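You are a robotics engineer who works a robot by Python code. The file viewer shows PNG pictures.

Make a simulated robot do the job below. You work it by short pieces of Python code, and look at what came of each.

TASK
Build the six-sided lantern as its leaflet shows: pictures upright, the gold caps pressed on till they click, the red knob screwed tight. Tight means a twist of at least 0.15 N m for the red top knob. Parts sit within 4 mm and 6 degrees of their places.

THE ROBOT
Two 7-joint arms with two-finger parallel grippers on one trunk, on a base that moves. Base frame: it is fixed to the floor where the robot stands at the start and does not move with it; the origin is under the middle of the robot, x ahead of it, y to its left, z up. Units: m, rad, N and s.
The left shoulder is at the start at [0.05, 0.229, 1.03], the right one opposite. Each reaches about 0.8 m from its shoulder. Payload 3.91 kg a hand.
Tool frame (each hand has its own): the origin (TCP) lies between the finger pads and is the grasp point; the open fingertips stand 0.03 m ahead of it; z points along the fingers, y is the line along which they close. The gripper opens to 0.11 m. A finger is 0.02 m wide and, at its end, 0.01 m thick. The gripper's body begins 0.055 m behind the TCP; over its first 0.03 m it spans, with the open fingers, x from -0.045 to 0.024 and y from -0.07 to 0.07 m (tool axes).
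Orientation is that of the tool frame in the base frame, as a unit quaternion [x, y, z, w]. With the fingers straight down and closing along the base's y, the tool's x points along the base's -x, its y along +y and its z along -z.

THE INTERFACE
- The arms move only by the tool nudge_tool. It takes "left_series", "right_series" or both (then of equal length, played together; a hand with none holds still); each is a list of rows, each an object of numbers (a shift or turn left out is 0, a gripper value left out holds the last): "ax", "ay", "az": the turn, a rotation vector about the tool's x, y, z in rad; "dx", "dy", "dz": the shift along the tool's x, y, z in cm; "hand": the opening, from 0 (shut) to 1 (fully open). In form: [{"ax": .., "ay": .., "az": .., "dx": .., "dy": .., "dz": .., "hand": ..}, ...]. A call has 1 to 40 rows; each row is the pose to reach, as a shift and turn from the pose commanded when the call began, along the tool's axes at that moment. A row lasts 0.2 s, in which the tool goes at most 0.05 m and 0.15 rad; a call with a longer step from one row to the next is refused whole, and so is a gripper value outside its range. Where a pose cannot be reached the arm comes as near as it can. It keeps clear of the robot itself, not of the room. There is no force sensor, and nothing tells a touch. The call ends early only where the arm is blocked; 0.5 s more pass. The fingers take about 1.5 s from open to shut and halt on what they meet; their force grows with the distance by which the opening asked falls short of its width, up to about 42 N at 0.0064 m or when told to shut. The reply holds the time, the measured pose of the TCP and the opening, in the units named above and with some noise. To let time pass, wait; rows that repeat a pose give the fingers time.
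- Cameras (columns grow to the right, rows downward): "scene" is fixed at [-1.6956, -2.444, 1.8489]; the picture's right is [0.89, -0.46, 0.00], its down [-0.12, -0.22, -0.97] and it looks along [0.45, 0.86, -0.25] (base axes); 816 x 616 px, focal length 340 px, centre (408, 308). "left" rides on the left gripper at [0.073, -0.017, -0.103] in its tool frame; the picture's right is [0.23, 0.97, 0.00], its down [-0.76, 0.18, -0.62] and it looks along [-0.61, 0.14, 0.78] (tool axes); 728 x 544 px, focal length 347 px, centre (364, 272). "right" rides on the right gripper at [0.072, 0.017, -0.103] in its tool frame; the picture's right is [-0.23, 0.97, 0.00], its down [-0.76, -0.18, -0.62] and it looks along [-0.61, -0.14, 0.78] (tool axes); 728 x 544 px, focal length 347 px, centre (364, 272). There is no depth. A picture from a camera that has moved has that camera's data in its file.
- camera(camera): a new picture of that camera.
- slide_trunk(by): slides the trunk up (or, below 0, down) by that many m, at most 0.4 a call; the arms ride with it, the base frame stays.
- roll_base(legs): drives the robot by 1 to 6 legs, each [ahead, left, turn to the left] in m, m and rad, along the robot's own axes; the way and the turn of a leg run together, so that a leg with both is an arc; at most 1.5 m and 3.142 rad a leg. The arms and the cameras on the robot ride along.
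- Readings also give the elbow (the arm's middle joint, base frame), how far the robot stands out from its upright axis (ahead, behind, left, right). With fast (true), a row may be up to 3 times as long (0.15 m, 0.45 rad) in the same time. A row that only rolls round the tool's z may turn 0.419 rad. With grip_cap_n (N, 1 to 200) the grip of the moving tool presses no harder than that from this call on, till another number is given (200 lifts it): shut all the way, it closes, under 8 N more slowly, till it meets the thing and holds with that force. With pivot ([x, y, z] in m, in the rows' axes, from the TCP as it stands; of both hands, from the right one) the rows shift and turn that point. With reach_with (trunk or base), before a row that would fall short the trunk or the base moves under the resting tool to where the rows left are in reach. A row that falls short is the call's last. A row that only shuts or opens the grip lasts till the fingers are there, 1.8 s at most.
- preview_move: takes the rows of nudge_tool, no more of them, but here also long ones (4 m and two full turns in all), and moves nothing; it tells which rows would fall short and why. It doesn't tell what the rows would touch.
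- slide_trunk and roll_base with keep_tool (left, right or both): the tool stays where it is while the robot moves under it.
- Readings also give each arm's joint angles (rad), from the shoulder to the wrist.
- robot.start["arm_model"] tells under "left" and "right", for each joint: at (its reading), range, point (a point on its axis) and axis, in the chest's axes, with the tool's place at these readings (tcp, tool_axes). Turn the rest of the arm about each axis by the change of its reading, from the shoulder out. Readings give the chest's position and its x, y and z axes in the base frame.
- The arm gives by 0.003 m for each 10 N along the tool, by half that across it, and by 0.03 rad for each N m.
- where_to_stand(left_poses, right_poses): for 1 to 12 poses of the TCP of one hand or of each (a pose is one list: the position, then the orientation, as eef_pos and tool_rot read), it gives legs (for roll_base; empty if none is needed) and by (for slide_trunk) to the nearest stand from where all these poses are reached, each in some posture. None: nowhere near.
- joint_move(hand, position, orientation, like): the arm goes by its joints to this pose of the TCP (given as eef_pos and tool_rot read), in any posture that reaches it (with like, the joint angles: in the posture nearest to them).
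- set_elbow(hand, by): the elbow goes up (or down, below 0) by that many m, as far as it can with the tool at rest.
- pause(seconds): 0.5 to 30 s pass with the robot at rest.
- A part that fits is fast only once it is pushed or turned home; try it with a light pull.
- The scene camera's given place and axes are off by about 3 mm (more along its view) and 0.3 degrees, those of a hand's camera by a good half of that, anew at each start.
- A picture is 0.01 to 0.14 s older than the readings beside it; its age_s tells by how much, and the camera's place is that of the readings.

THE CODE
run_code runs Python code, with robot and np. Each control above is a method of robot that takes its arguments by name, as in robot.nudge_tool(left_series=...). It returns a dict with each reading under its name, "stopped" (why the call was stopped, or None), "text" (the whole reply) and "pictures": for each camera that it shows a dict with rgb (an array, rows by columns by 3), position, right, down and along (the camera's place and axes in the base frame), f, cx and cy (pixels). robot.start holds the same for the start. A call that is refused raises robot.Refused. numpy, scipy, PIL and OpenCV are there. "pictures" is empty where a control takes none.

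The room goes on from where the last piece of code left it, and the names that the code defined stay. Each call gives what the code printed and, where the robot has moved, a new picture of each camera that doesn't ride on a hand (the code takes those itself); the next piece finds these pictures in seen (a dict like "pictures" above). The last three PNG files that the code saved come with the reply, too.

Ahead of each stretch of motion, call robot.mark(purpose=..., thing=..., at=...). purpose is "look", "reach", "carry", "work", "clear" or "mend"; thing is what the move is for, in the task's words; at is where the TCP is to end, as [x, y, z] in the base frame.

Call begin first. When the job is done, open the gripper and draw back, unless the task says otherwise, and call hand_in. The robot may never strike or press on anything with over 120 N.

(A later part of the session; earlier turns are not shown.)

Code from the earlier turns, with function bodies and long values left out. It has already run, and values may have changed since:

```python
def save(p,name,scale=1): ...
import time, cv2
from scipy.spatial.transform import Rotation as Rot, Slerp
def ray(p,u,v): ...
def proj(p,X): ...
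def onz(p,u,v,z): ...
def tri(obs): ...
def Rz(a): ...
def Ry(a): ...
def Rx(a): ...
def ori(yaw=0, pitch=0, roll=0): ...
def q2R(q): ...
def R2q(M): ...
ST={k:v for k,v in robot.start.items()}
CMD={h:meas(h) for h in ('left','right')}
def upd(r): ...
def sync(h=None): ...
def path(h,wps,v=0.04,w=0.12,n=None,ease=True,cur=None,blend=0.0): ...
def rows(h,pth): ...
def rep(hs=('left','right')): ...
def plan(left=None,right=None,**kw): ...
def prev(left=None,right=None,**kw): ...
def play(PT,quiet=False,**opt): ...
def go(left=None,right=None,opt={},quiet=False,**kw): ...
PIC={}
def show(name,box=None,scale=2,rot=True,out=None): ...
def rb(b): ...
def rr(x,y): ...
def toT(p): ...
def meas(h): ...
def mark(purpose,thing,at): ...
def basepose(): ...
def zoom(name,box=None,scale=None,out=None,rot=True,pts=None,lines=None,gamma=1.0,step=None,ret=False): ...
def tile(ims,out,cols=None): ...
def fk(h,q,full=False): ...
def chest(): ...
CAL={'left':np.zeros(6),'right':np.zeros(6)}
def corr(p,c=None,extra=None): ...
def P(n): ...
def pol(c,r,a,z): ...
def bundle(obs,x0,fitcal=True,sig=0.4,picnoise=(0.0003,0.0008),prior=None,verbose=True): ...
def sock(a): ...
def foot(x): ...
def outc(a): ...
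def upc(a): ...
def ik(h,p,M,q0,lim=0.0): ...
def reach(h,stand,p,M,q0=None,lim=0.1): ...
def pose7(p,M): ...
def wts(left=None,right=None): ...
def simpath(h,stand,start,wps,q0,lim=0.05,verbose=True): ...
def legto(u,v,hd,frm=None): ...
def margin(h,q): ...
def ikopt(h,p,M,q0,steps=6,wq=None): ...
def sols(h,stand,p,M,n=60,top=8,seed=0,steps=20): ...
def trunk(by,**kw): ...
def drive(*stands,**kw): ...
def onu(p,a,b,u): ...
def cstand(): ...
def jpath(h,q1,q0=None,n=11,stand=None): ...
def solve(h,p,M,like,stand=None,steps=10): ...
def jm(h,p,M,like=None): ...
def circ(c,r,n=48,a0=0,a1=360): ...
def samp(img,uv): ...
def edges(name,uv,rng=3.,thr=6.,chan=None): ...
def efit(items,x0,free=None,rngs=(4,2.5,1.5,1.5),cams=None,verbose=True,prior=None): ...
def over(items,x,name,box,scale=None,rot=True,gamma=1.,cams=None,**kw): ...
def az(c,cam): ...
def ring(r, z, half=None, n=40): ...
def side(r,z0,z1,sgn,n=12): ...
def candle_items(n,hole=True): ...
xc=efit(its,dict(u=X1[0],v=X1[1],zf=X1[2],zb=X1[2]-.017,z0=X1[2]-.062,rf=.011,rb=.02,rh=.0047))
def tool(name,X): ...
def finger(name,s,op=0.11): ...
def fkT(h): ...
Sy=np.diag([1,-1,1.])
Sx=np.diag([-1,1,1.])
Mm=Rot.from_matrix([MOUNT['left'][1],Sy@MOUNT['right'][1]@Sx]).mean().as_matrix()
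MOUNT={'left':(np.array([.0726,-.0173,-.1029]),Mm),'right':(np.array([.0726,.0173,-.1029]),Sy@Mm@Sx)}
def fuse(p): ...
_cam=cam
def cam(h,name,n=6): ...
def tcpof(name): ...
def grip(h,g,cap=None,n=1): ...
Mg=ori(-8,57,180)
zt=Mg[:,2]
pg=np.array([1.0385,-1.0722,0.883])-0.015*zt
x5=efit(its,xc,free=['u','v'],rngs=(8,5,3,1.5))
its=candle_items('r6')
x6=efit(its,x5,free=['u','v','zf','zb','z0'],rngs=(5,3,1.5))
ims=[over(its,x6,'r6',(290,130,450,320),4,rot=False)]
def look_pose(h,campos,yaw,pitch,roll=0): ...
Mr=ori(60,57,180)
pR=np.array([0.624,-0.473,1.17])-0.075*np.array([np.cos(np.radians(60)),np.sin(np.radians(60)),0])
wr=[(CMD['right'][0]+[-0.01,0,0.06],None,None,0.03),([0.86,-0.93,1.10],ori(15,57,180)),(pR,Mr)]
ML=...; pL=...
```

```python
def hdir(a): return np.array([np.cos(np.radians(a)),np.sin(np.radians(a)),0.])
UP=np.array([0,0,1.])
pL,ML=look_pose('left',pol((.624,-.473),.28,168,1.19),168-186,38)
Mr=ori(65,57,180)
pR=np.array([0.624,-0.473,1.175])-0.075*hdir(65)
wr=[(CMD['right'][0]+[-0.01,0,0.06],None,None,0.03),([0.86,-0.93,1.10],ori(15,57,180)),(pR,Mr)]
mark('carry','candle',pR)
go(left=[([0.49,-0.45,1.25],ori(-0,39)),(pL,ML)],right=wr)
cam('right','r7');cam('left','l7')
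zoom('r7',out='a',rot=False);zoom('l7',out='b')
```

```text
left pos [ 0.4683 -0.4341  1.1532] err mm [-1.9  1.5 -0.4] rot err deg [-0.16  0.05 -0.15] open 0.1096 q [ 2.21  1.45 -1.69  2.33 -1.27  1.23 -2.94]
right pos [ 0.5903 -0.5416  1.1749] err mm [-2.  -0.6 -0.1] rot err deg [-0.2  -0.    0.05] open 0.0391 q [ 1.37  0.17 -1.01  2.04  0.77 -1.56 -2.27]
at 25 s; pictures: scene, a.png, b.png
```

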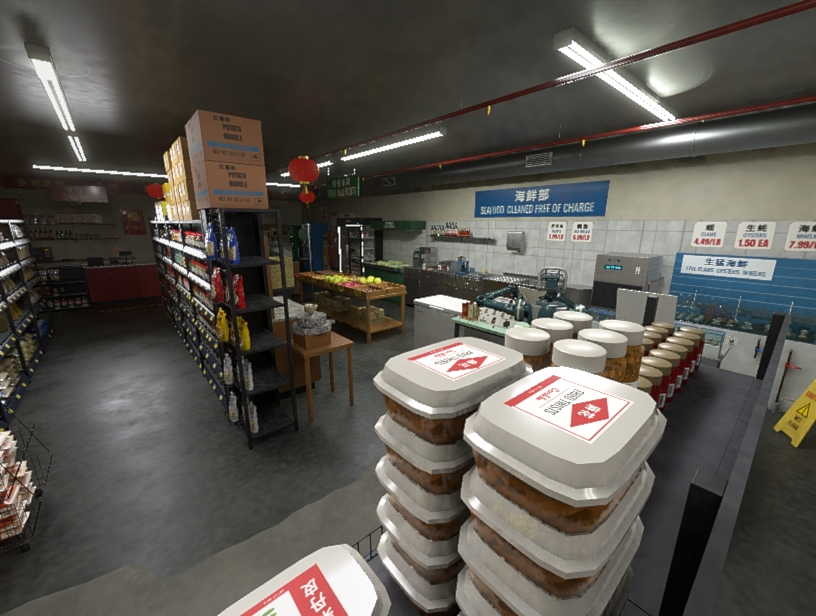

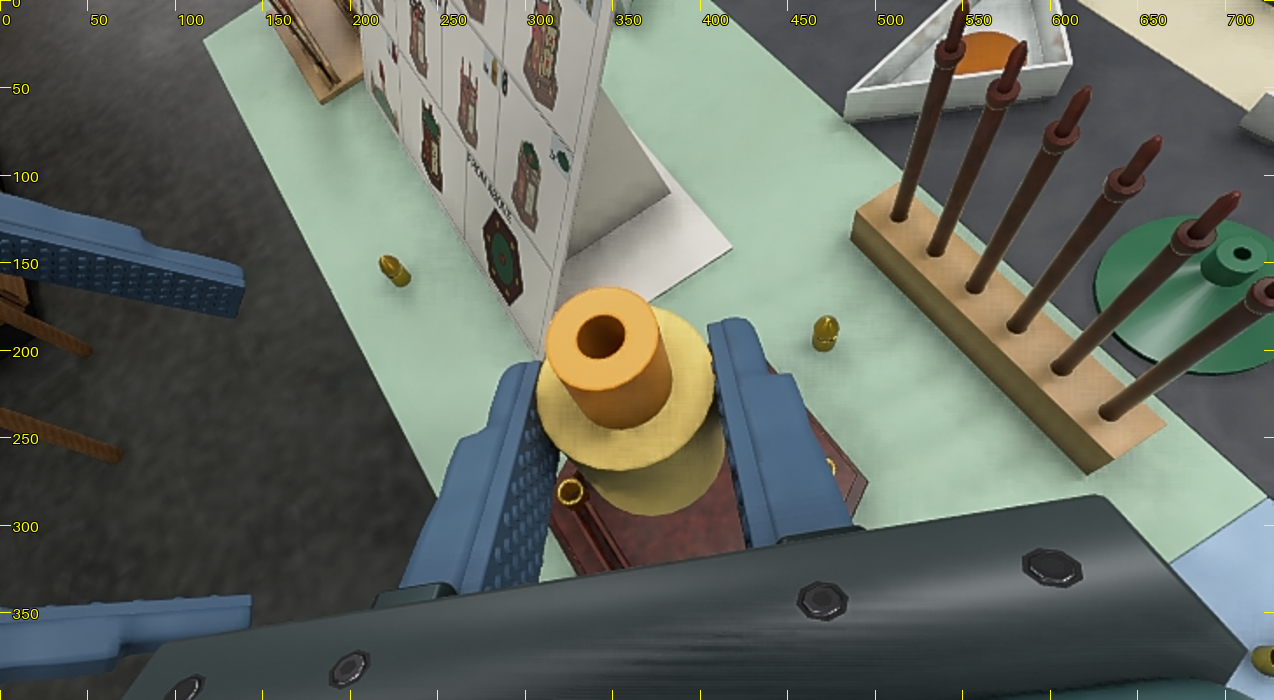

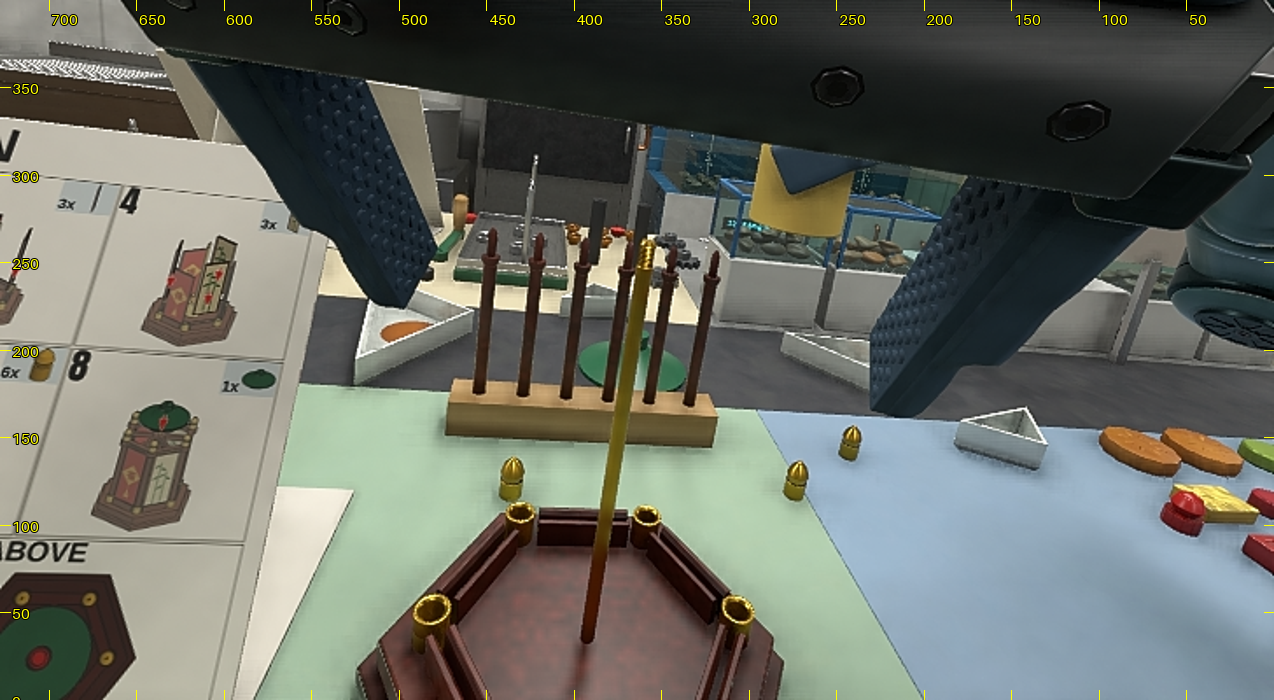

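```python
zoom('l7',(275,0,530,125),6,out='a',gamma=.65)
tile([zoom('l7',(345,235,375,275),16,ret=True),zoom('l7',(25,85,80,130),12,ret=True)],'b')
zoom('l7',(305,140,485,280),7,out='c',gamma=.8)
print('knob',onz(P('l7'),52,102,.85))
```

```text
knob [ 0.76   -1.0505  0.85  ]
at 25 s; pictures: a.png, b.png, c.png
```

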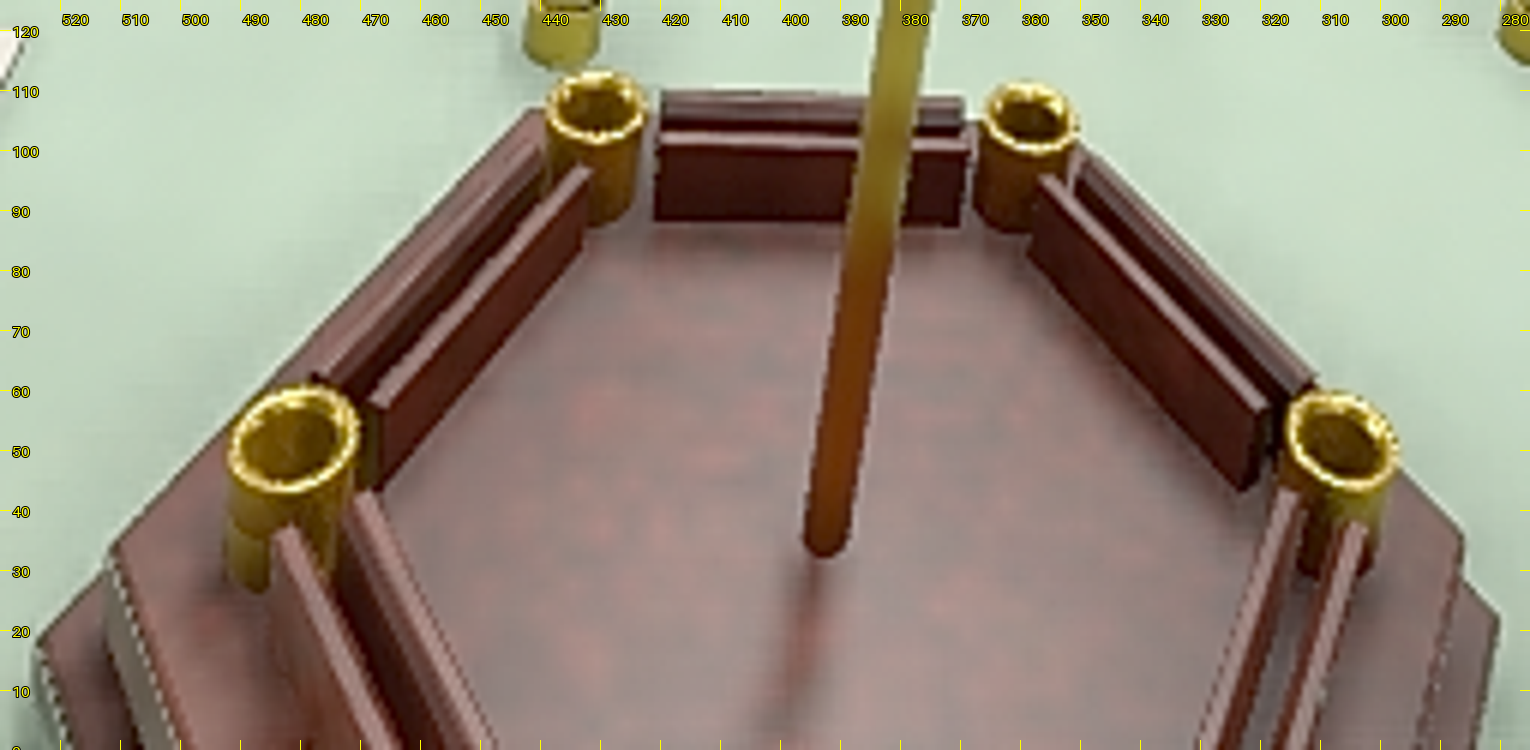

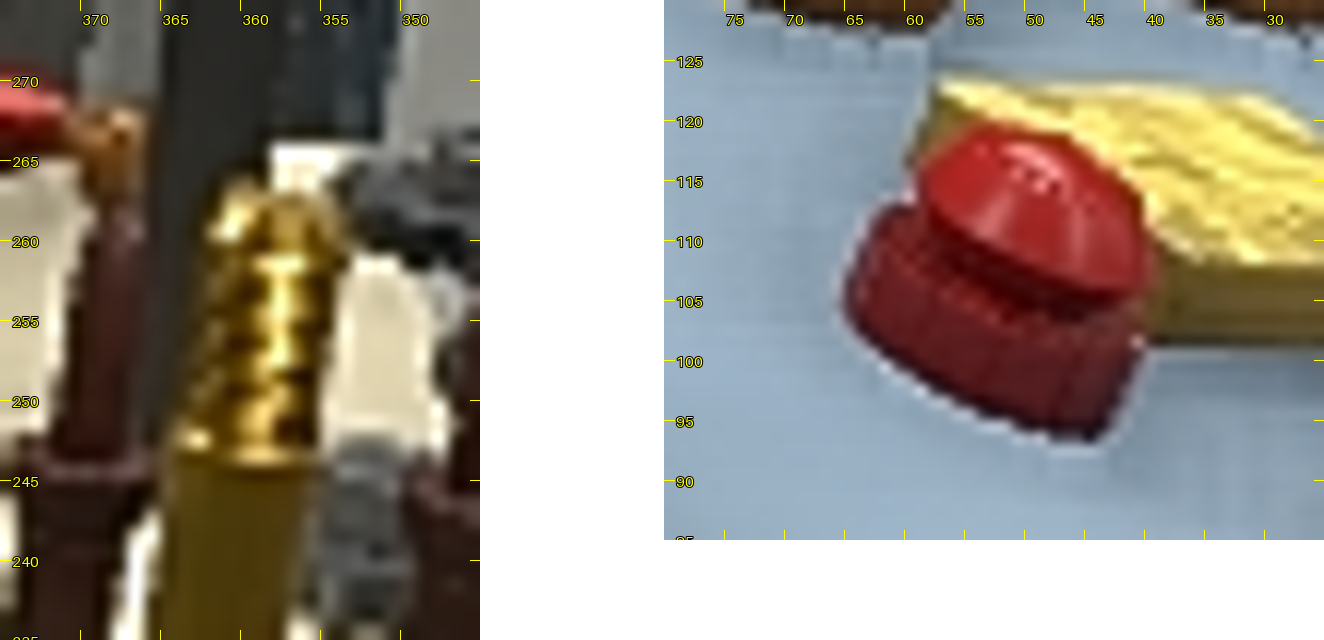

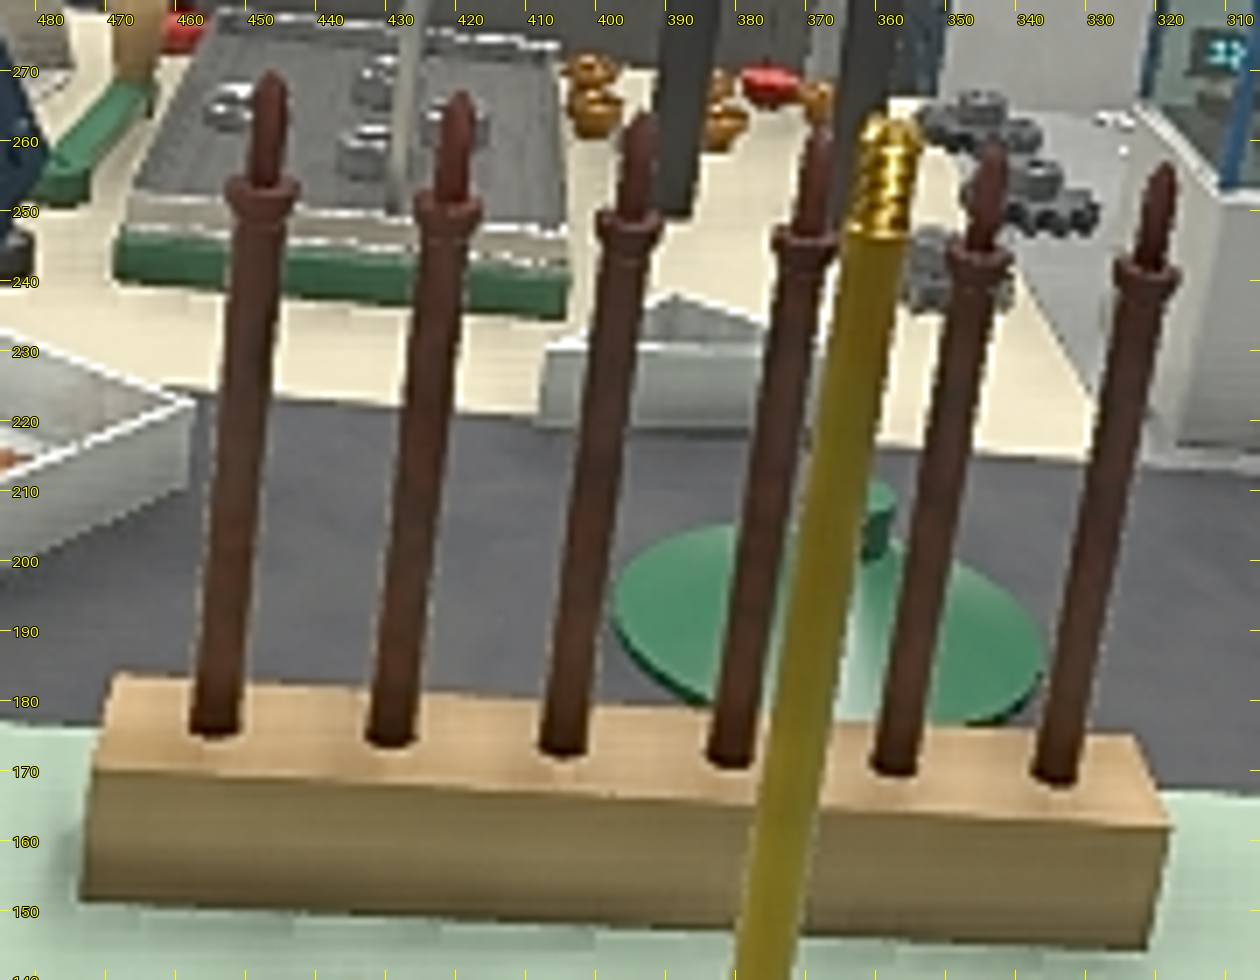

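```python
class Scene:
    def __init__(s): s.c=[];s.sol=[];s.tag=[]
    def seg(s,a,b,n,tag='',m=.06):
        t=np.linspace(m,1-m,n)[:,None];s.c.append(np.array(a)*(1-t)+np.array(b)*t);s.tag.append(tag)
    def curve(s,X,tag=''): s.c.append(X);s.tag.append(tag)
    def solid(s,poly,z0,z1,T=None):
        poly=np.array(poly)[:,:2];e=np.roll(poly,-1,0)-poly;n=np.stack([e[:,1],-e[:,0],0*e[:,0]],1);n/=np.linalg.norm(n,axis=1)[:,None]
        if ((poly.mean(0)-poly[0])@n[0,:2])>0: n=-n
        N=np.vstack([n,[0,0,1],[0,0,-1]]);D=np.concatenate([(n[:,:2]*poly).sum(1),[z1,-z0]])
        if T is not None: N=N@T[1].T;D=D+N@T[0]
        s.sol.append((N,D))
    def prism(s,poly,z0,z1,n,tag='',top=True,bot=True,vert=2,T=None,solid=True):
        k=len(poly);f=(lambda X:np.array(X)) if T is None else (lambda X:T[1]@np.array(X)+T[0]);ns=n if hasattr(n,'__len__') else [n]*k
        for i in range(k):
            a,b=poly[i],poly[(i+1)%k]
            if ns[i]>1:
                if top: s.seg(f([a[0],a[1],z1]),f([b[0],b[1],z1]),ns[i],tag)
                if bot: s.seg(f([a[0],a[1],z0]),f([b[0],b[1],z0]),ns[i],tag)
            if vert>1: s.seg(f([a[0],a[1],z0]),f([a[0],a[1],z1]),vert,tag,.2 if vert<6 else .06)
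        if s.want and solid: s.solid(poly,z0,z1,T)
    def cyl(s,c,r,z0,z1,cam,ns=6,nt=16,nb=0,tag='',T=None,solid=True):
        f=(lambda X:X) if T is None else (lambda X:X@T[1].T+T[0]);cp=cam['position'] if T is None else T[1].T@(cam['position']-T[0])
        d=cp[:2]-np.array(c[:2]);a0=np.arctan2(d[1],d[0]);da=np.arccos(min(1,r/np.linalg.norm(d)))
        if ns:
            for sg in(1,-1):
                q=np.array(c[:2])+r*np.array([np.cos(a0+sg*da),np.sin(a0+sg*da)]);s.seg(f(np.array([*q,z0])),f(np.array([*q,z1])),ns,tag,.12 if ns<8 else .03)
        if nt: s.curve(f(circ((c[0],c[1],z1),r,nt,0,360-360/nt)),tag)
        if nb: s.curve(f(circ((c[0],c[1],z0),r,nb,0,360-360/nb)),tag)
        if s.want and solid: s.solid(circ((c[0],c[1],0),r,12,0,330),z0,z1,T)
def rect(c,a,hl,hw):  # hl across the direction a, hw along it
    e=hdir(a)[:2];t=hdir(a+90)[:2];c=np.array(c[:2]);return [c+e*hw-t*hl,c+e*hw+t*hl,c-e*hw+t*hl,c-e*hw-t*hl]
def m_base(S,x,cam):
    c=(x['cu'],x['cv']);zt=x['zt'];zb=zt+x['h2'];a0=x['a0']
    S.prism([pol(c,x['ro'],a0+30+60*k,0) for k in range(6)],zt,zt+x['h1'],14,'base',vert=0)
    S.prism([pol(c,x['ru'],a0+30+60*k,0) for k in range(6)],zt+x['h1'],zb,14,'base',vert=3)
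    for k in range(6):
        for sg in(1,-1):
            S.prism(rect(pol(c,x['ap']+sg*(x['gap']+x['tw'])/2,a0+60*k,0),a0+60*k,x['lw']/2,x['tw']/2),zb,zb+x['hw'],[8,0,8,0],'wall',vert=3)
        q=pol(c,x['rs'],a0+30+60*k,0);S.cyl(q,x['so'],zb,zb+x['hs'],cam,3,14,10,'sock')
    S.cyl(c,x['rr'],zb,zb+x['hr']-.015,cam,24,0,0,'rod')
def m_rack(S,x,cam):
    S.prism(rect((x['ku'],x['kv']),x['ka'],x['kl'],x['kw']),x['zt'],x['zt']+x['kh'],[24,6,24,6],'rack',vert=5)
    if S.want:
        for k in x.get('_posts',range(6)):
            q=np.array([x['ku'],x['kv'],0])+hdir(x['ka']+90)*(.1-.04*k);S.solid(circ(q,.009,8,0,315),x['zt'],1.045)
def m_table(S,x,cam):
    M=Rz(x['ta']);z=x['zt'];f=lambda u,v:M@np.array([u,v+.5,0])+[0,-.5,z]
    S.seg(f(x['uf'],.3),f(x['uf'],-1.5),120,'table',0);S.seg(f(x['ug'],.3),f(x['ug'],-1.0),80,'table',0)
    S.seg(f(x['uf'],x['vb']),f(x['ug'],x['vb']),40,'table')
    if S.want:
        S.solid(rect((.68,-.07),0,.21,.13),.85,1.11)   # easel, roughly
        S.solid(rect((.62,.25),0,.11,.10),.85,1.03)
def m_hands(S,p):
    for T,op in p.get('hands',[(p['tcp'],p.get('open',.11))]):
        for sg in(1,-1):
            S.solid([[-.014,sg*(op/2-.003)],[.014,sg*(op/2-.003)],[.014,sg*(op/2+.016)],[-.014,sg*(op/2+.016)]],-.06,.034,T)
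            S.solid([[-.015,sg*(op/2)],[.015,sg*(op/2)],[.015,sg*(op/2+.03)],[-.015,sg*(op/2+.03)]],-.06,.012,T)
        S.solid(rect((-.009,0),0,.08,.035),-.09,-.053,T)
    for N,D in p.get('occ',[]): S.sol.append((N,D))
def visible(X,o,sol,eps=.0006):
    d=X-o;Ln=np.linalg.norm(d,axis=1);vis=np.ones(len(X),bool)
    for N,D in sol:
        den=d@N.T;num=(D-0.00015)-N@o
        with np.errstate(divide='ignore',invalid='ignore'): t=num/den
        t0=np.where(den<0,t,-np.inf).max(1);t1=np.where(den>0,t,np.inf).min(1)
        vis&=~((np.maximum(t0,0.02)<np.minimum(t1,1-eps/Ln)))
    return vis
def build(models,x,cam,want=False):
    S=Scene();S.want=want
    for m in models: m(S,x,cam)
    if want: m_hands(S,cam)
    return S
def measure_edges(name,models,x,cam,rng,thr=5.):
    S=build(models,x,cam,True);X=np.vstack(S.c);vis=visible(X,cam['position'],S.sol)&((X-cam['position'])@cam['along']>.03)
    I=[];PT=[];NN=[];k=0;UV=proj(cam,X);vis&=(UV[:,0]>3)&(UV[:,0]<725)&(UV[:,1]>3)&(UV[:,1]<400)
    for c in S.c:
        if vis[k:k+len(c)].any():
            i,pt,n=edges(name,UV[k:k+len(c)],rng,thr);g=vis[k+i];I.append(k+i[g]);PT.append(pt[g]);NN.append(n[g])
        k+=len(c)
    if not I: return np.zeros(0,int),np.zeros((0,2)),np.zeros((0,2))
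    return np.concatenate(I),np.vstack(PT),np.vstack(NN)
EX={}
def C_(n): return corr(PIC[n],None,EX.get(n))
def gfit(pics,x0,free,rngs=(3,2,1.3),fitcal=False,fitpic=True,points=[],prior={},picsig=(.0005,.0013),sig=.8,verbose=True,calsig=(.0017,.003),thr=5.,iters=4):
    """pics: {picture: [model functions]}; Gauss-Newton with robust weights"""
    x=dict(x0);names=list(pics);nf=len(free);cal={h:CAL[h].copy() for h in CAL};ex={n:EX.get(n,np.zeros(6)).copy() for n in names}
    N=nf+12+6*len(names)
    for rng in rngs:
        cs={n:corr(PIC[n],cal[PIC[n]['hand']],ex[n]) for n in names}
        E={n:measure_edges(n,pics[n],x,cs[n],rng,thr) if pics[n] else None for n in names}
        for it in range(iters):
            H=np.zeros((N,N));g=np.zeros(N);stat={}
            for j,n in enumerate(names):
                h=PIC[n]['hand'];cm=corr(PIC[n],cal[h],ex[n]);pp=[o for o in points if o[0]==n]
                def X3(y):
                    a=[np.vstack(build(pics[n],y,cm).c)[E[n][0]]] if E[n] else []
                    return np.vstack(a+[np.array([o[1](y)]*2) for o in pp])
                pt=np.vstack(([E[n][1]] if E[n] else [])+[np.array([o[2]]*2,float) for o in pp]);nn=np.vstack(([E[n][2]] if E[n] else [])+[np.eye(2) for o in pp])
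                sg=np.concatenate(([np.full(len(E[n][0]),sig)] if E[n] else [])+[[o[3] if len(o)>3 else .35]*2 for o in pp])
                if len(pt)==0: continue
                X=X3(x);rf=lambda c,X:((proj(c,X)-pt)*nn).sum(1);r=rf(cm,X);J=np.zeros((len(r),N))
                if it%2==0:
                    dX=[]
                    for k in free:
                        y=dict(x);y[k]+=1e-5;dX.append(X3(y)-X)
                    ex[n+'_dX']=dX
                for i in range(nf): J[:,i]=(rf(cm,X+ex[n+'_dX'][i])-r)/1e-5
                for i in range(6):
                    d=np.zeros(6);d[i]=1e-6;col=(rf(corr(PIC[n],cal[h],ex[n]+d),X)-r)/1e-6
                    if fitpic: J[:,nf+12+6*j+i]=col
                    if fitcal: J[:,nf+(0 if h=='left' else 6)+i]=col
                sc=np.where(sg==sig,max(.25,rng/5),max(.7,rng));w=1/(1+(r/sc)**2)/sg**2
                H+=J.T@(J*w[:,None]);g+=J.T@(w*r);stat[n]=(len(r),round(float(np.median(np.abs(r))),2))
            pv=np.concatenate([[x[k]-prior[k][0] if k in prior else 0 for k in free],cal['left']*fitcal,cal['right']*fitcal]+[ex[n]*fitpic for n in names])
            ps=np.concatenate([[prior[k][1] if k in prior else 10. for k in free],np.tile([calsig[0]]*3+[calsig[1]]*3,2),np.tile([picsig[0]]*3+[picsig[1]]*3,len(names))])
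            H+=np.diag(1/ps**2);g+=pv/ps**2;d=-np.linalg.solve(H,g)
            for i,k in enumerate(free): x[k]+=d[i]
            cal['left']+=d[nf:nf+6];cal['right']+=d[nf+6:nf+12]
            for j,n in enumerate(names): ex[n]+=d[nf+12+6*j:nf+18+6*j]
    sd=np.sqrt(np.diag(np.linalg.inv(H)));ex={n:ex[n] for n in names}
    if verbose:
        print(' '.join('%s=%.4f(%.1f)'%(k,x[k],sd[i]*1000) for i,k in enumerate(free)))
        if fitcal:
            for j,h in enumerate(('left','right')): print(h,np.round(cal[h]*1000,2),'+-',np.round(sd[nf+6*j:nf+6*j+6]*1000,2))
        print('  '.join('%s%s%s'%(n,stat.get(n),np.round(ex[n]*1000,1).tolist() if fitpic and verbose>1 else '') for n in names))
    return x,cal,ex
def view(n,models,x,box=None,scale=None,rot=True,gamma=.75,ex=None,cal=None,dots=True):
    c=corr(PIC[n],(cal or CAL)[PIC[n]['hand']],(ex or EX).get(n));S=build(models,x,c,True);Ls=[]
    for cv in S.c:
        v=visible(cv,c['position'],S.sol)&((cv-c['position'])@c['along']>.03)
        for i in range(len(cv)-1):
            if v[i] and v[i+1]: Ls.append(cv[i:i+2])
    return zoom(c,box,scale,rot=rot,gamma=gamma,lines=Ls,ret=True)
def kc(su,sv,top): return lambda x:np.array([x['ku'],x['kv'],x['zt']+x['kh']*top])+hdir(x['ka'])*su*x['kw']+hdir(x['ka']+90)*sv*x['kl']
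def zS(a): return lambda x:pol((x['cu'],x['cv']),x['rs'],a+x['a0'],x['zt']+x['h2']+x['hs'])
def zU(a): return lambda x:pol((x['cu'],x['cv']),x['ru'],a+x['a0'],x['zt']+x['h2'])
def zO(a,t=0): return lambda x:pol((x['cu'],x['cv']),x['ro'],a+x['a0'],x['zt']+t*x['h1'])
def zW(k,e,side_,top):  # wall corner: side_ -1 inner wall's inner face
    return lambda x:pol((x['cu'],x['cv']),x['ap']+side_*(x['gap']/2+x['tw']),x['a0']+60*k,x['zt']+x['h2']+top*x['hw'])+hdir(x['a0']+60*k+90)*e*x['lw']/2
def fp(n): return lambda x:np.array([x[n+'u'],x[n+'v'],x[n+'z']])
PTS=[('r1',zS(150),(422.2,98.8)),('r1',zS(210),(366.2,124.6)),('r1',zS(270),(362.3,168.7)),('r1',zS(330),(401,186.3)),('r1',zS(30),(447,169)),('r1',zS(90),(463,126.5)),
('r0',zS(150),(408,307.3)),('r0',zS(210),(360.8,322.8)),('l0',zS(150),(78,172)),('l1',zS(30),(144,31.8)),('l1',zS(330),(84,27)),
('l7',zS(30),(430.7,107.3)),('l7',zS(330),(358.3,105.8)),('l7',zS(90),(481,52)),('l7',zS(270),(306.3,51.7)),('r7',zS(150),(325.8,281),.7),
('r1',zO(150),(422.3,52.8)),('r0',zO(150),(408.2,271.5)),('l0',zO(150),(106,129.7)),('r0',zO(210),(344,295.3)),('r1',zO(210),(344.2,92.5)),
('r1',zU(150),(423.5,71.5)),('r0',zU(150),(408,287.3)),('l0',zU(150),(90.8,145.6)),('r0',zU(210),(348.3,308.5)),('r1',zU(210),(350.3,107.7)),('l1',zU(30),(167.3,35.8)),
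('l7',zU(90),(512,33.7)),('l7',zU(270),(286,35.5)),('l7',zO(90,1),(524,17.8)),('l7',zO(270,1),(280,21.7)),
('l7',zW(0,1,-1,0),(421,88.3)),('l7',zW(0,-1,-1,0),(370,87.3)),('l7',zW(0,1,-1,1),(420.5,101.5)),('l7',zW(0,-1,-1,1),(368.5,100)),('l7',zW(0,1,1,1),(420,110)),('l7',zW(0,-1,1,1),(369.3,109)),
('l7',zW(5,-1,-1,0),(323,43.2)),('l7',zW(5,1,-1,0),(359,83)),('l7',zW(1,1,-1,0),(466.5,43.5)),
('l7',kc(-1,1,0),(473.8,151.5)),('l7',kc(-1,1,1),(471.7,170.3)),('l7',kc(1,1,1),(468.5,183.7)),('l7',kc(-1,-1,0),(321.2,144.3)),('l7',kc(-1,-1,1),(317.8,161.8)),('l7',kc(1,-1,1),(323,175)),
('l1',kc(-1,-1,0),(113.8,77.5)),('l1',kc(-1,-1,1),(108.7,94)),('r7',kc(-1,-1,0),(621.5,271),1),('r7',kc(1,-1,1),(666.5,243),1),('r7',kc(-1,1,0),(486,136.5),1),('r7',kc(-1,1,1),(488,121),1),('r1',kc(-1,-1,0),(382.5,226.5),1)]
G=dict(cu=.624,cv=-.473,a0=0.,zt=.85,h1=.012,h2=.026,ro=.122,ru=.112,rs=.085,hs=.02,so=.009,ap=.0736,gap=.006,tw=.003,lw=.06,hw=.016,rr=.004,hr=.23,ku=.868,kv=-.484,ka=0.,kl=.125,kw=.02,kh=.03,ta=0.,uf=.446,ug=.925,vb=-.68)
G,cal,ex=gfit({n:[] for n in('l0','l1','l7','r0','r1','r7')},G,['cu','cv','a0','zt','h1','h2','ro','ru','rs','hs','ap','gap','lw','hw','ku','kv','ka','kl','kw','kh'],points=PTS,fitcal=True,verbose=2)
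MOD=[m_base,m_rack,m_table]
view('l7',MOD,G,(260,0,560,200),4.5,ex=ex,cal=cal).save('a.png');view('r7',MOD,G,(280,90,728,400),3,rot=False,ex=ex,cal=cal).save('b.png')
```

```text
cu=0.6182(1.2) cv=-0.4681(0.8) a0=-0.0413(123.1) zt=0.8535(1.6) h1=0.0077(0.6) h2=0.0275(0.5) ro=0.1210(0.4) ru=0.1109(0.4) rs=0.0848(0.3) hs=0.0195(0.3) ap=0.0735(0.4) gap=0.0082(0.6) lw=0.0597(0.3) hw=0.0178(0.4) ku=0.8613(2.0) kv=-0.4808(1.0) ka=0.1091(202.6) kl=0.1240(0.5) kw=0.0197(0.4) kh=0.0334(0.5)
left [-0.85 -0.74  1.79 -1.56 -2.73 -0.76] +- [1.19 1.01 1.01 1.78 1.98 1.56]
right [ 0.44 -0.32 -0.72  0.17 -0.71 -1.48] +- [1.14 1.14 1.1  2.03 1.96 1.92]
l0(6, 0.18)[-0.0, -0.1, -0.1, 0.3, -0.2, 0.2]  l1(10, 0.24)[-0.0, 0.2, 0.1, -0.2, -0.2, 0.1]  l7(46, 0.23)[-0.1, -0.2, 0.2, -0.3, -0.1, -0.4]  r0(12, 0.16)[-0.2, -0.1, -0.1, 0.1, -0.8, -0.1]  r1(22, 0.16)[0.3, -0.0, -0.0, 0.1, 0.9, -0.0]  r7(10, 0.41)[-0.0, 0.1, 0.0, -0.2, -0.2, -0.2]
at 25 s; pictures: a.png, b.png
```

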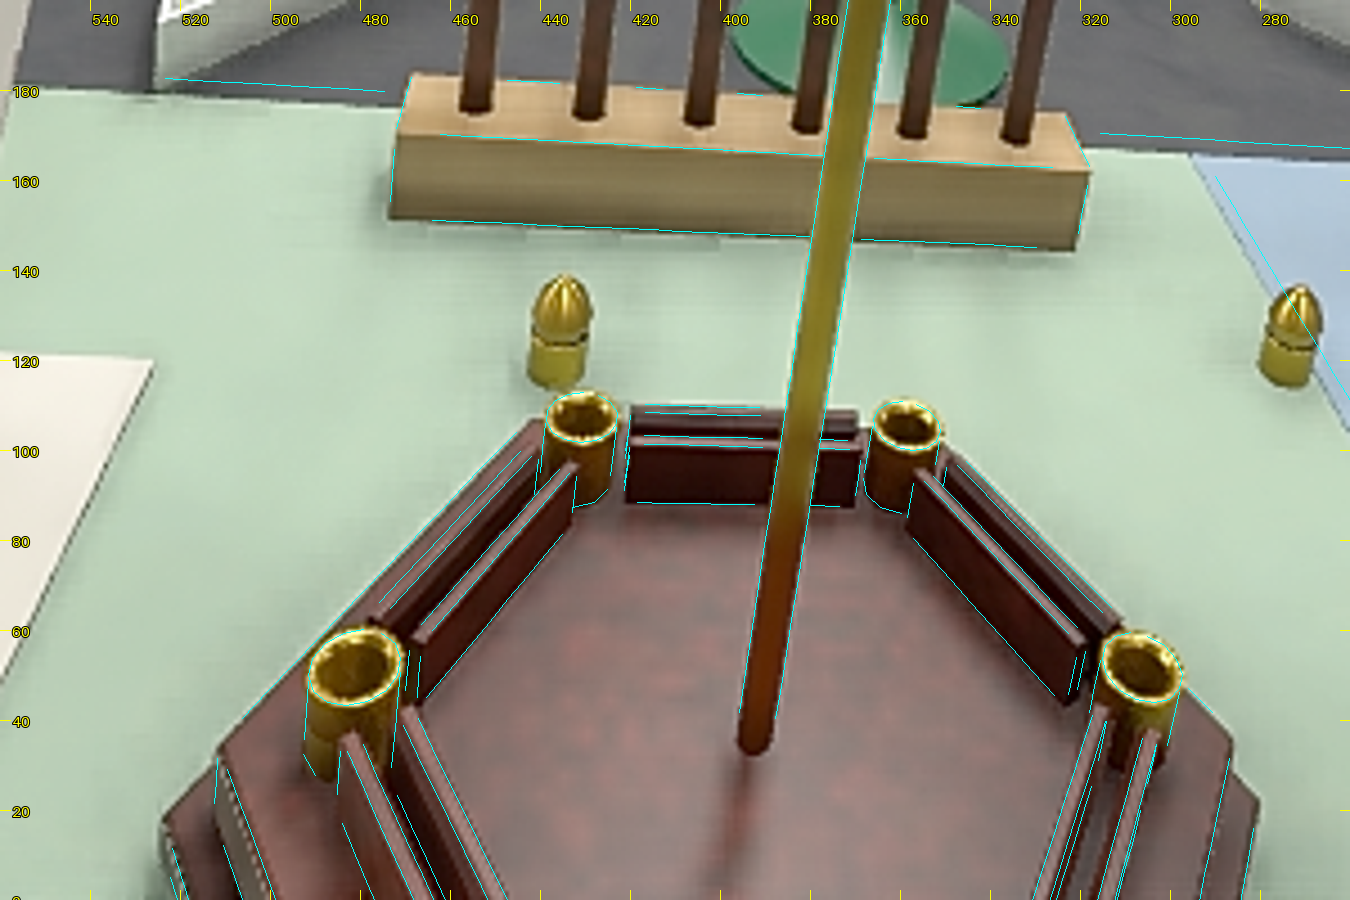

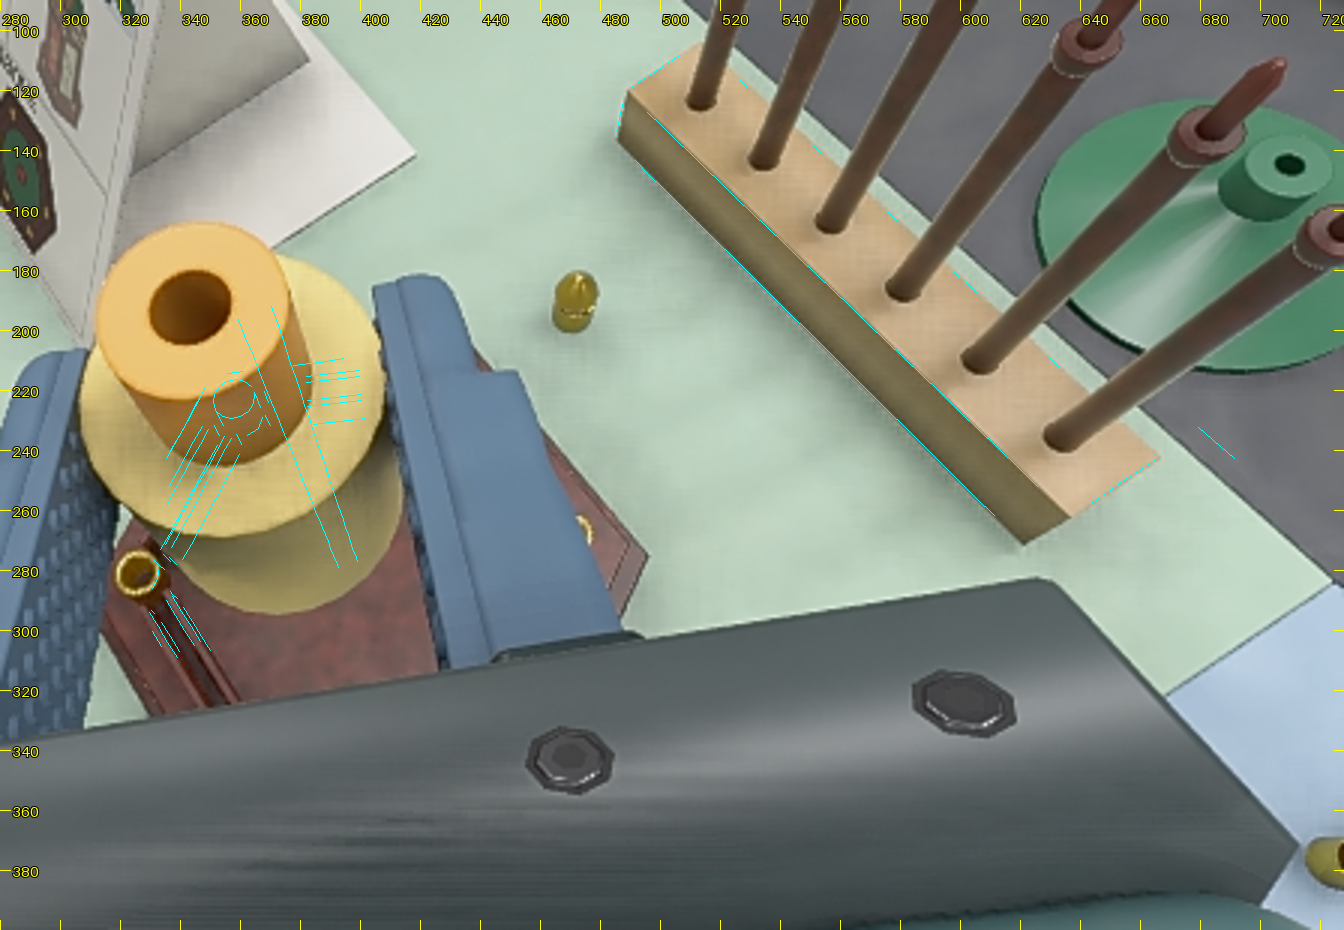

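```python
def tilt(x,k): return cv2.Rodrigues(np.array([x.get(k+'a',0.),x.get(k+'b',0.),0.]))[0]
def m_candle(k,ontable=False):
    def f(S,x,cam):
        T=(np.array([x[k+'u'],x[k+'v'],x['zt'] if ontable else x[k+'z']]),tilt(x,k))
        S.cyl((0,0),x['crb'],0,x['chb'],cam,8,36,36,'cand',T=T);S.cyl((0,0),x['crf'],x['chb'],x['chb']+x['chf'],cam,4,24,24,'cand',T=T)
        S.curve(circ((0,0,x['chb']+x['chf']),x['crh'],14,0,334)@T[1].T+T[0])
    return f
def m_fing(S,x,cam):
    t,M=cam['tcp'];op=cam['open']
    for sg in(1,-1):
        y=sg*(op/2+x['fd']);f=lambda a,z:M@np.array([a*x['fw'],y,z])+t
        S.seg(f(1,x['fz']),f(-1,x['fz']),12);S.seg(f(-1,x['fz']),f(-1,-.025),20);S.seg(f(1,x['fz']),f(1,-.025),20)
for n in('l0','l1','l2','l3','l4'): PIC[n]['open']=.1096
for n in('r0','r1'): PIC[n]['open']=.11
FP=[]
for n in('l1','l3','l7','r1','r3','r4'):
    p=dict(PIC[n]);p['hands']=[];p['fixed']=True;PIC['f'+n]=p;FP.append('f'+n)
PIC['r7']['hands']=PIC['l7']['hands']=[(PIC[n]['tcp'],PIC[n]['open']) for n in('l7','r7')]
import inspect
# per-picture freedom: pictures of a hand's own fingers have none
_g=gfit
def gfit(pics,x0,free,rngs=(3,2,1.3),fitcal=False,fitpic=True,points=[],prior={},picsig=(.0005,.0013),sig=.8,verbose=True,calsig=(.0017,.003),thr=5.,iters=2):
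    x=dict(x0);names=list(pics);nf=len(free);cal={h:CAL[h].copy() for h in CAL};ex={n:EX.get(n,np.zeros(6)).copy() for n in names}
    N=nf+12+6*len(names);DX={}
    for rng in rngs:
        cs={n:corr(PIC[n],cal[PIC[n]['hand']],ex[n]) for n in names}
        E={n:measure_edges(n,pics[n],x,cs[n],rng,thr) if pics[n] else None for n in names}
        for it in range(iters+1):
            H=np.zeros((N,N));g=np.zeros(N);stat={}
            for j,n in enumerate(names):
                h=PIC[n]['hand'];cm=corr(PIC[n],cal[h],ex[n]);pp=[o for o in points if o[0]==n];e=E[n]
                if (e is None or len(e[0])==0) and not pp: continue
                def X3(y):
                    a=[np.vstack(build(pics[n],y,cm).c)[e[0]]] if e else []
                    return np.vstack(a+[np.array([o[1](y)]*2) for o in pp])
                pt=np.vstack(([e[1]] if e else [])+[np.array([o[2]]*2,float) for o in pp]);nn=np.vstack(([e[2]] if e else [])+[np.eye(2) for o in pp])
                ne=len(e[0]) if e else 0
                sg=np.concatenate([np.full(ne,sig)]+[[o[3] if len(o)>3 else .35]*2 for o in pp])
                X=X3(x);rf=lambda c,X:((proj(c,X)-pt)*nn).sum(1);r=rf(cm,X);J=np.zeros((len(r),N))
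                if it==0:
                    class Tr(dict):
                        def __getitem__(s,k): used.add(k);return dict.__getitem__(s,k)
                        def get(s,k,d=None): used.add(k);return dict.get(s,k,d)
                    used=set();X3(Tr(x));DX[n]={}
                    for i,k in enumerate(free):
                        if k in used: y=dict(x);y[k]+=1e-5;DX[n][i]=X3(y)-X
                for i,dX in DX[n].items(): J[:,i]=(rf(cm,X+dX)-r)/1e-5
                for i in range(6):
                    d=np.zeros(6);d[i]=1e-6;col=(rf(corr(PIC[n],cal[h],ex[n]+d),X)-r)/1e-6
                    if fitpic and not PIC[n].get('fixed'): J[:,nf+12+6*j+i]=col
                    if fitcal: J[:,nf+(0 if h=='left' else 6)+i]=col
                sc=np.where(np.arange(len(r))<ne,max(.3,rng/4),np.maximum(2*sg,rng));w=1/(1+(r/sc)**2)/sg**2
                H+=J.T@(J*w[:,None]);g+=J.T@(w*r);stat[n]=(len(r),round(float(np.median(np.abs(r))),2))
            pv=np.concatenate([[x[k]-prior[k][0] if k in prior else 0 for k in free],cal['left']*fitcal,cal['right']*fitcal]+[ex[n]*fitpic for n in names])
            ps=np.concatenate([[prior[k][1] if k in prior else 10. for k in free],np.tile([calsig[0]]*3+[calsig[1]]*3,2),np.tile([picsig[0]]*3+[picsig[1]]*3,len(names))])
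            H+=np.diag(1/ps**2);g+=pv/ps**2;d=-np.linalg.solve(H,g)
            for i,k in enumerate(free): x[k]+=d[i]
            cal['left']+=d[nf:nf+6];cal['right']+=d[nf+6:nf+12]
            for j,n in enumerate(names): ex[n]+=d[nf+12+6*j:nf+18+6*j]
    sd=np.sqrt(np.diag(np.linalg.inv(H)))
    if verbose:
        print(' '.join('%s=%.4f(%.1f)'%(k,x[k],sd[i]*1000) for i,k in enumerate(free)))
        if fitcal:
            for j,h in enumerate(('left','right')): print(h,np.round(cal[h]*1000,2),'+-',np.round(sd[nf+6*j:nf+6*j+6]*1000,2))
        print('  '.join('%s%s%s'%(n,stat.get(n),np.round(ex[n]*1000,1).tolist() if fitpic and verbose>1 and not PIC[n].get('fixed') else '') for n in names))
    return x,cal,ex
CAL.update(cal);EX.update(ex)
t6,M6=PIC['r6']['tcp'];hold=M6.T@(np.array([x6['u'],x6['v'],x6['z0']])-t6);t7,M7=PIC['r7']['tcp'];c7=M7@hold+t7;print(hold,c7)
G.update(c0u=1.0395,c0v=-1.0724,c7u=c7[0],c7v=c7[1],c7z=c7[2],c7a=0,c7b=0,crb=.0197,chb=.039,crf=.0108,chf=.0196,crh=.0046,fd=.0012,fw=.01,fz=.03,gap=.0075,tw=.0032,so=.0088,rr=.0037)
G['ug']=onz(C_('l7'),500,177.8,G['zt'])[0];G['vb']=onz(C_('l7'),295,165,G['zt'])[1];G['uf']=onz(C_('r1'),*rr(988,893),G['zt'])[0]
c0=m_candle('c0',True);PICS={n:MOD+[c0] for n in('l0','l1','l2','l3','r0','r1','r3','r4','r5')};PICS.update({n:MOD+[m_candle('c7')] for n in('l7','r7')});PICS.update({n:[m_fing] for n in FP})
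FREE=[k for k in G if k not in('hr',)]
PRI={'fw':(.01,.0003),'fz':(.03,.0003),'c7a':(0,.01),'c7b':(0,.01),'crb':(.02,.0003)}
t0=time.time();G1,cal,ex=gfit(PICS,G,FREE,rngs=(4,2.5,1.5,1.2),points=PTS,fitcal=True,verbose=2,prior=PRI);print(time.time()-t0)
view('l7',PICS['l7'],G1,(220,0,560,330),3,ex=ex,cal=cal).save('a.png')
tile([view('fr4',[m_fing],G1,(150,140,600,370),2.5,rot=False,ex=ex,cal=cal),view('fl7',[m_fing],G1,(150,140,600,370),2.5,rot=False,ex=ex,cal=cal)],'b',1)
```

```text
[-0.0235 -0.0007  0.0328] [ 0.596  -0.5276  1.1371]
cu=0.6199(0.4) cv=-0.4676(0.3) a0=0.0419(51.8) zt=0.8509(0.5) h1=0.0100(0.3) h2=0.0290(0.3) ro=0.1212(0.2) ru=0.1109(0.1) rs=0.0850(0.1) hs=0.0195(0.2) so=0.0094(0.1) ap=0.0737(0.1) gap=0.0087(0.2) tw=0.0028(0.1) lw=0.0598(0.2) hw=0.0180(0.1) rr=0.0038(0.1) ku=0.8647(0.5) kv=-0.4801(0.3) ka=-0.0338(76.4) kl=0.1246(0.2) kw=0.0200(0.1) kh=0.0342(0.2) ta=-0.0957(34.5) uf=0.4446(0.4) ug=0.9187(0.5) vb=-0.6716(0.5) c0u=1.0416(0.5) c0v=-1.0735(0.4) c7u=0.5973(0.4) c7v=-0.5265(0.3) c7z=1.1343(0.5) c7a=-0.0037(4.3) c7b=0.0013(3.1) crb=0.0200(0.1) chb=0.0393(0.3) crf=0.0110(0.0) chf=0.0201(0.2) crh=0.0047(0.1) fd=0.0011(0.2) fw=0.0098(0.0) fz=0.0300(0.3)
left [-0.26 -0.8   2.58 -0.91 -1.02 -0.74] +- [0.13 0.21 0.56 0.84 0.79 0.57]
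right [ 1.04  0.19 -0.36  0.6   0.36 -1.68] +- [0.12 0.21 0.57 0.76 0.75 0.59]
l0(242, 0.19)[0.1, 0.3, -0.3, -0.3, -0.4, -0.7]  l1(199, 0.19)[0.1, 0.1, 0.1, -0.1, 0.1, 0.2]  l2(176, 0.18)[0.0, 0.0, 0.1, 0.2, -0.0, 0.3]  l3(19, 0.06)[0.1, -0.1, -0.1, 0.7, 0.6, 0.3]  r0(140, 0.22)[-0.2, -0.0, 0.1, 0.4, -1.0, 0.1]  r1(931, 0.19)[-0.1, -0.3, -0.1, -0.4, 1.1, -0.3]  r3(228, 0.09)[0.0, 0.1, -0.0, -0.3, -0.2, 0.2]  r4(123, 0.17)[0.0, 0.1, -0.2, -0.2, 0.1, 0.0]  r5(118, 0.09)[0.2, 0.3, 0.4, -0.2, 0.0, 0.1]  l7(571, 0.19)[-0.3, -0.0, 0.4, -1.1, -0.4, -0.2]  r7(277, 0.08)[0.0, -0.5, -0.1, 1.0, -0.0, -1.2]  fl1(101, 0.2)  fl3(103, 0.2)  fl7(97, 0.2)  fr1(97, 0.08)  fr3(104, 0.17)  fr4(102, 0.08)
35.251105546951294
at 25 s; pictures: a.png, b.png
```

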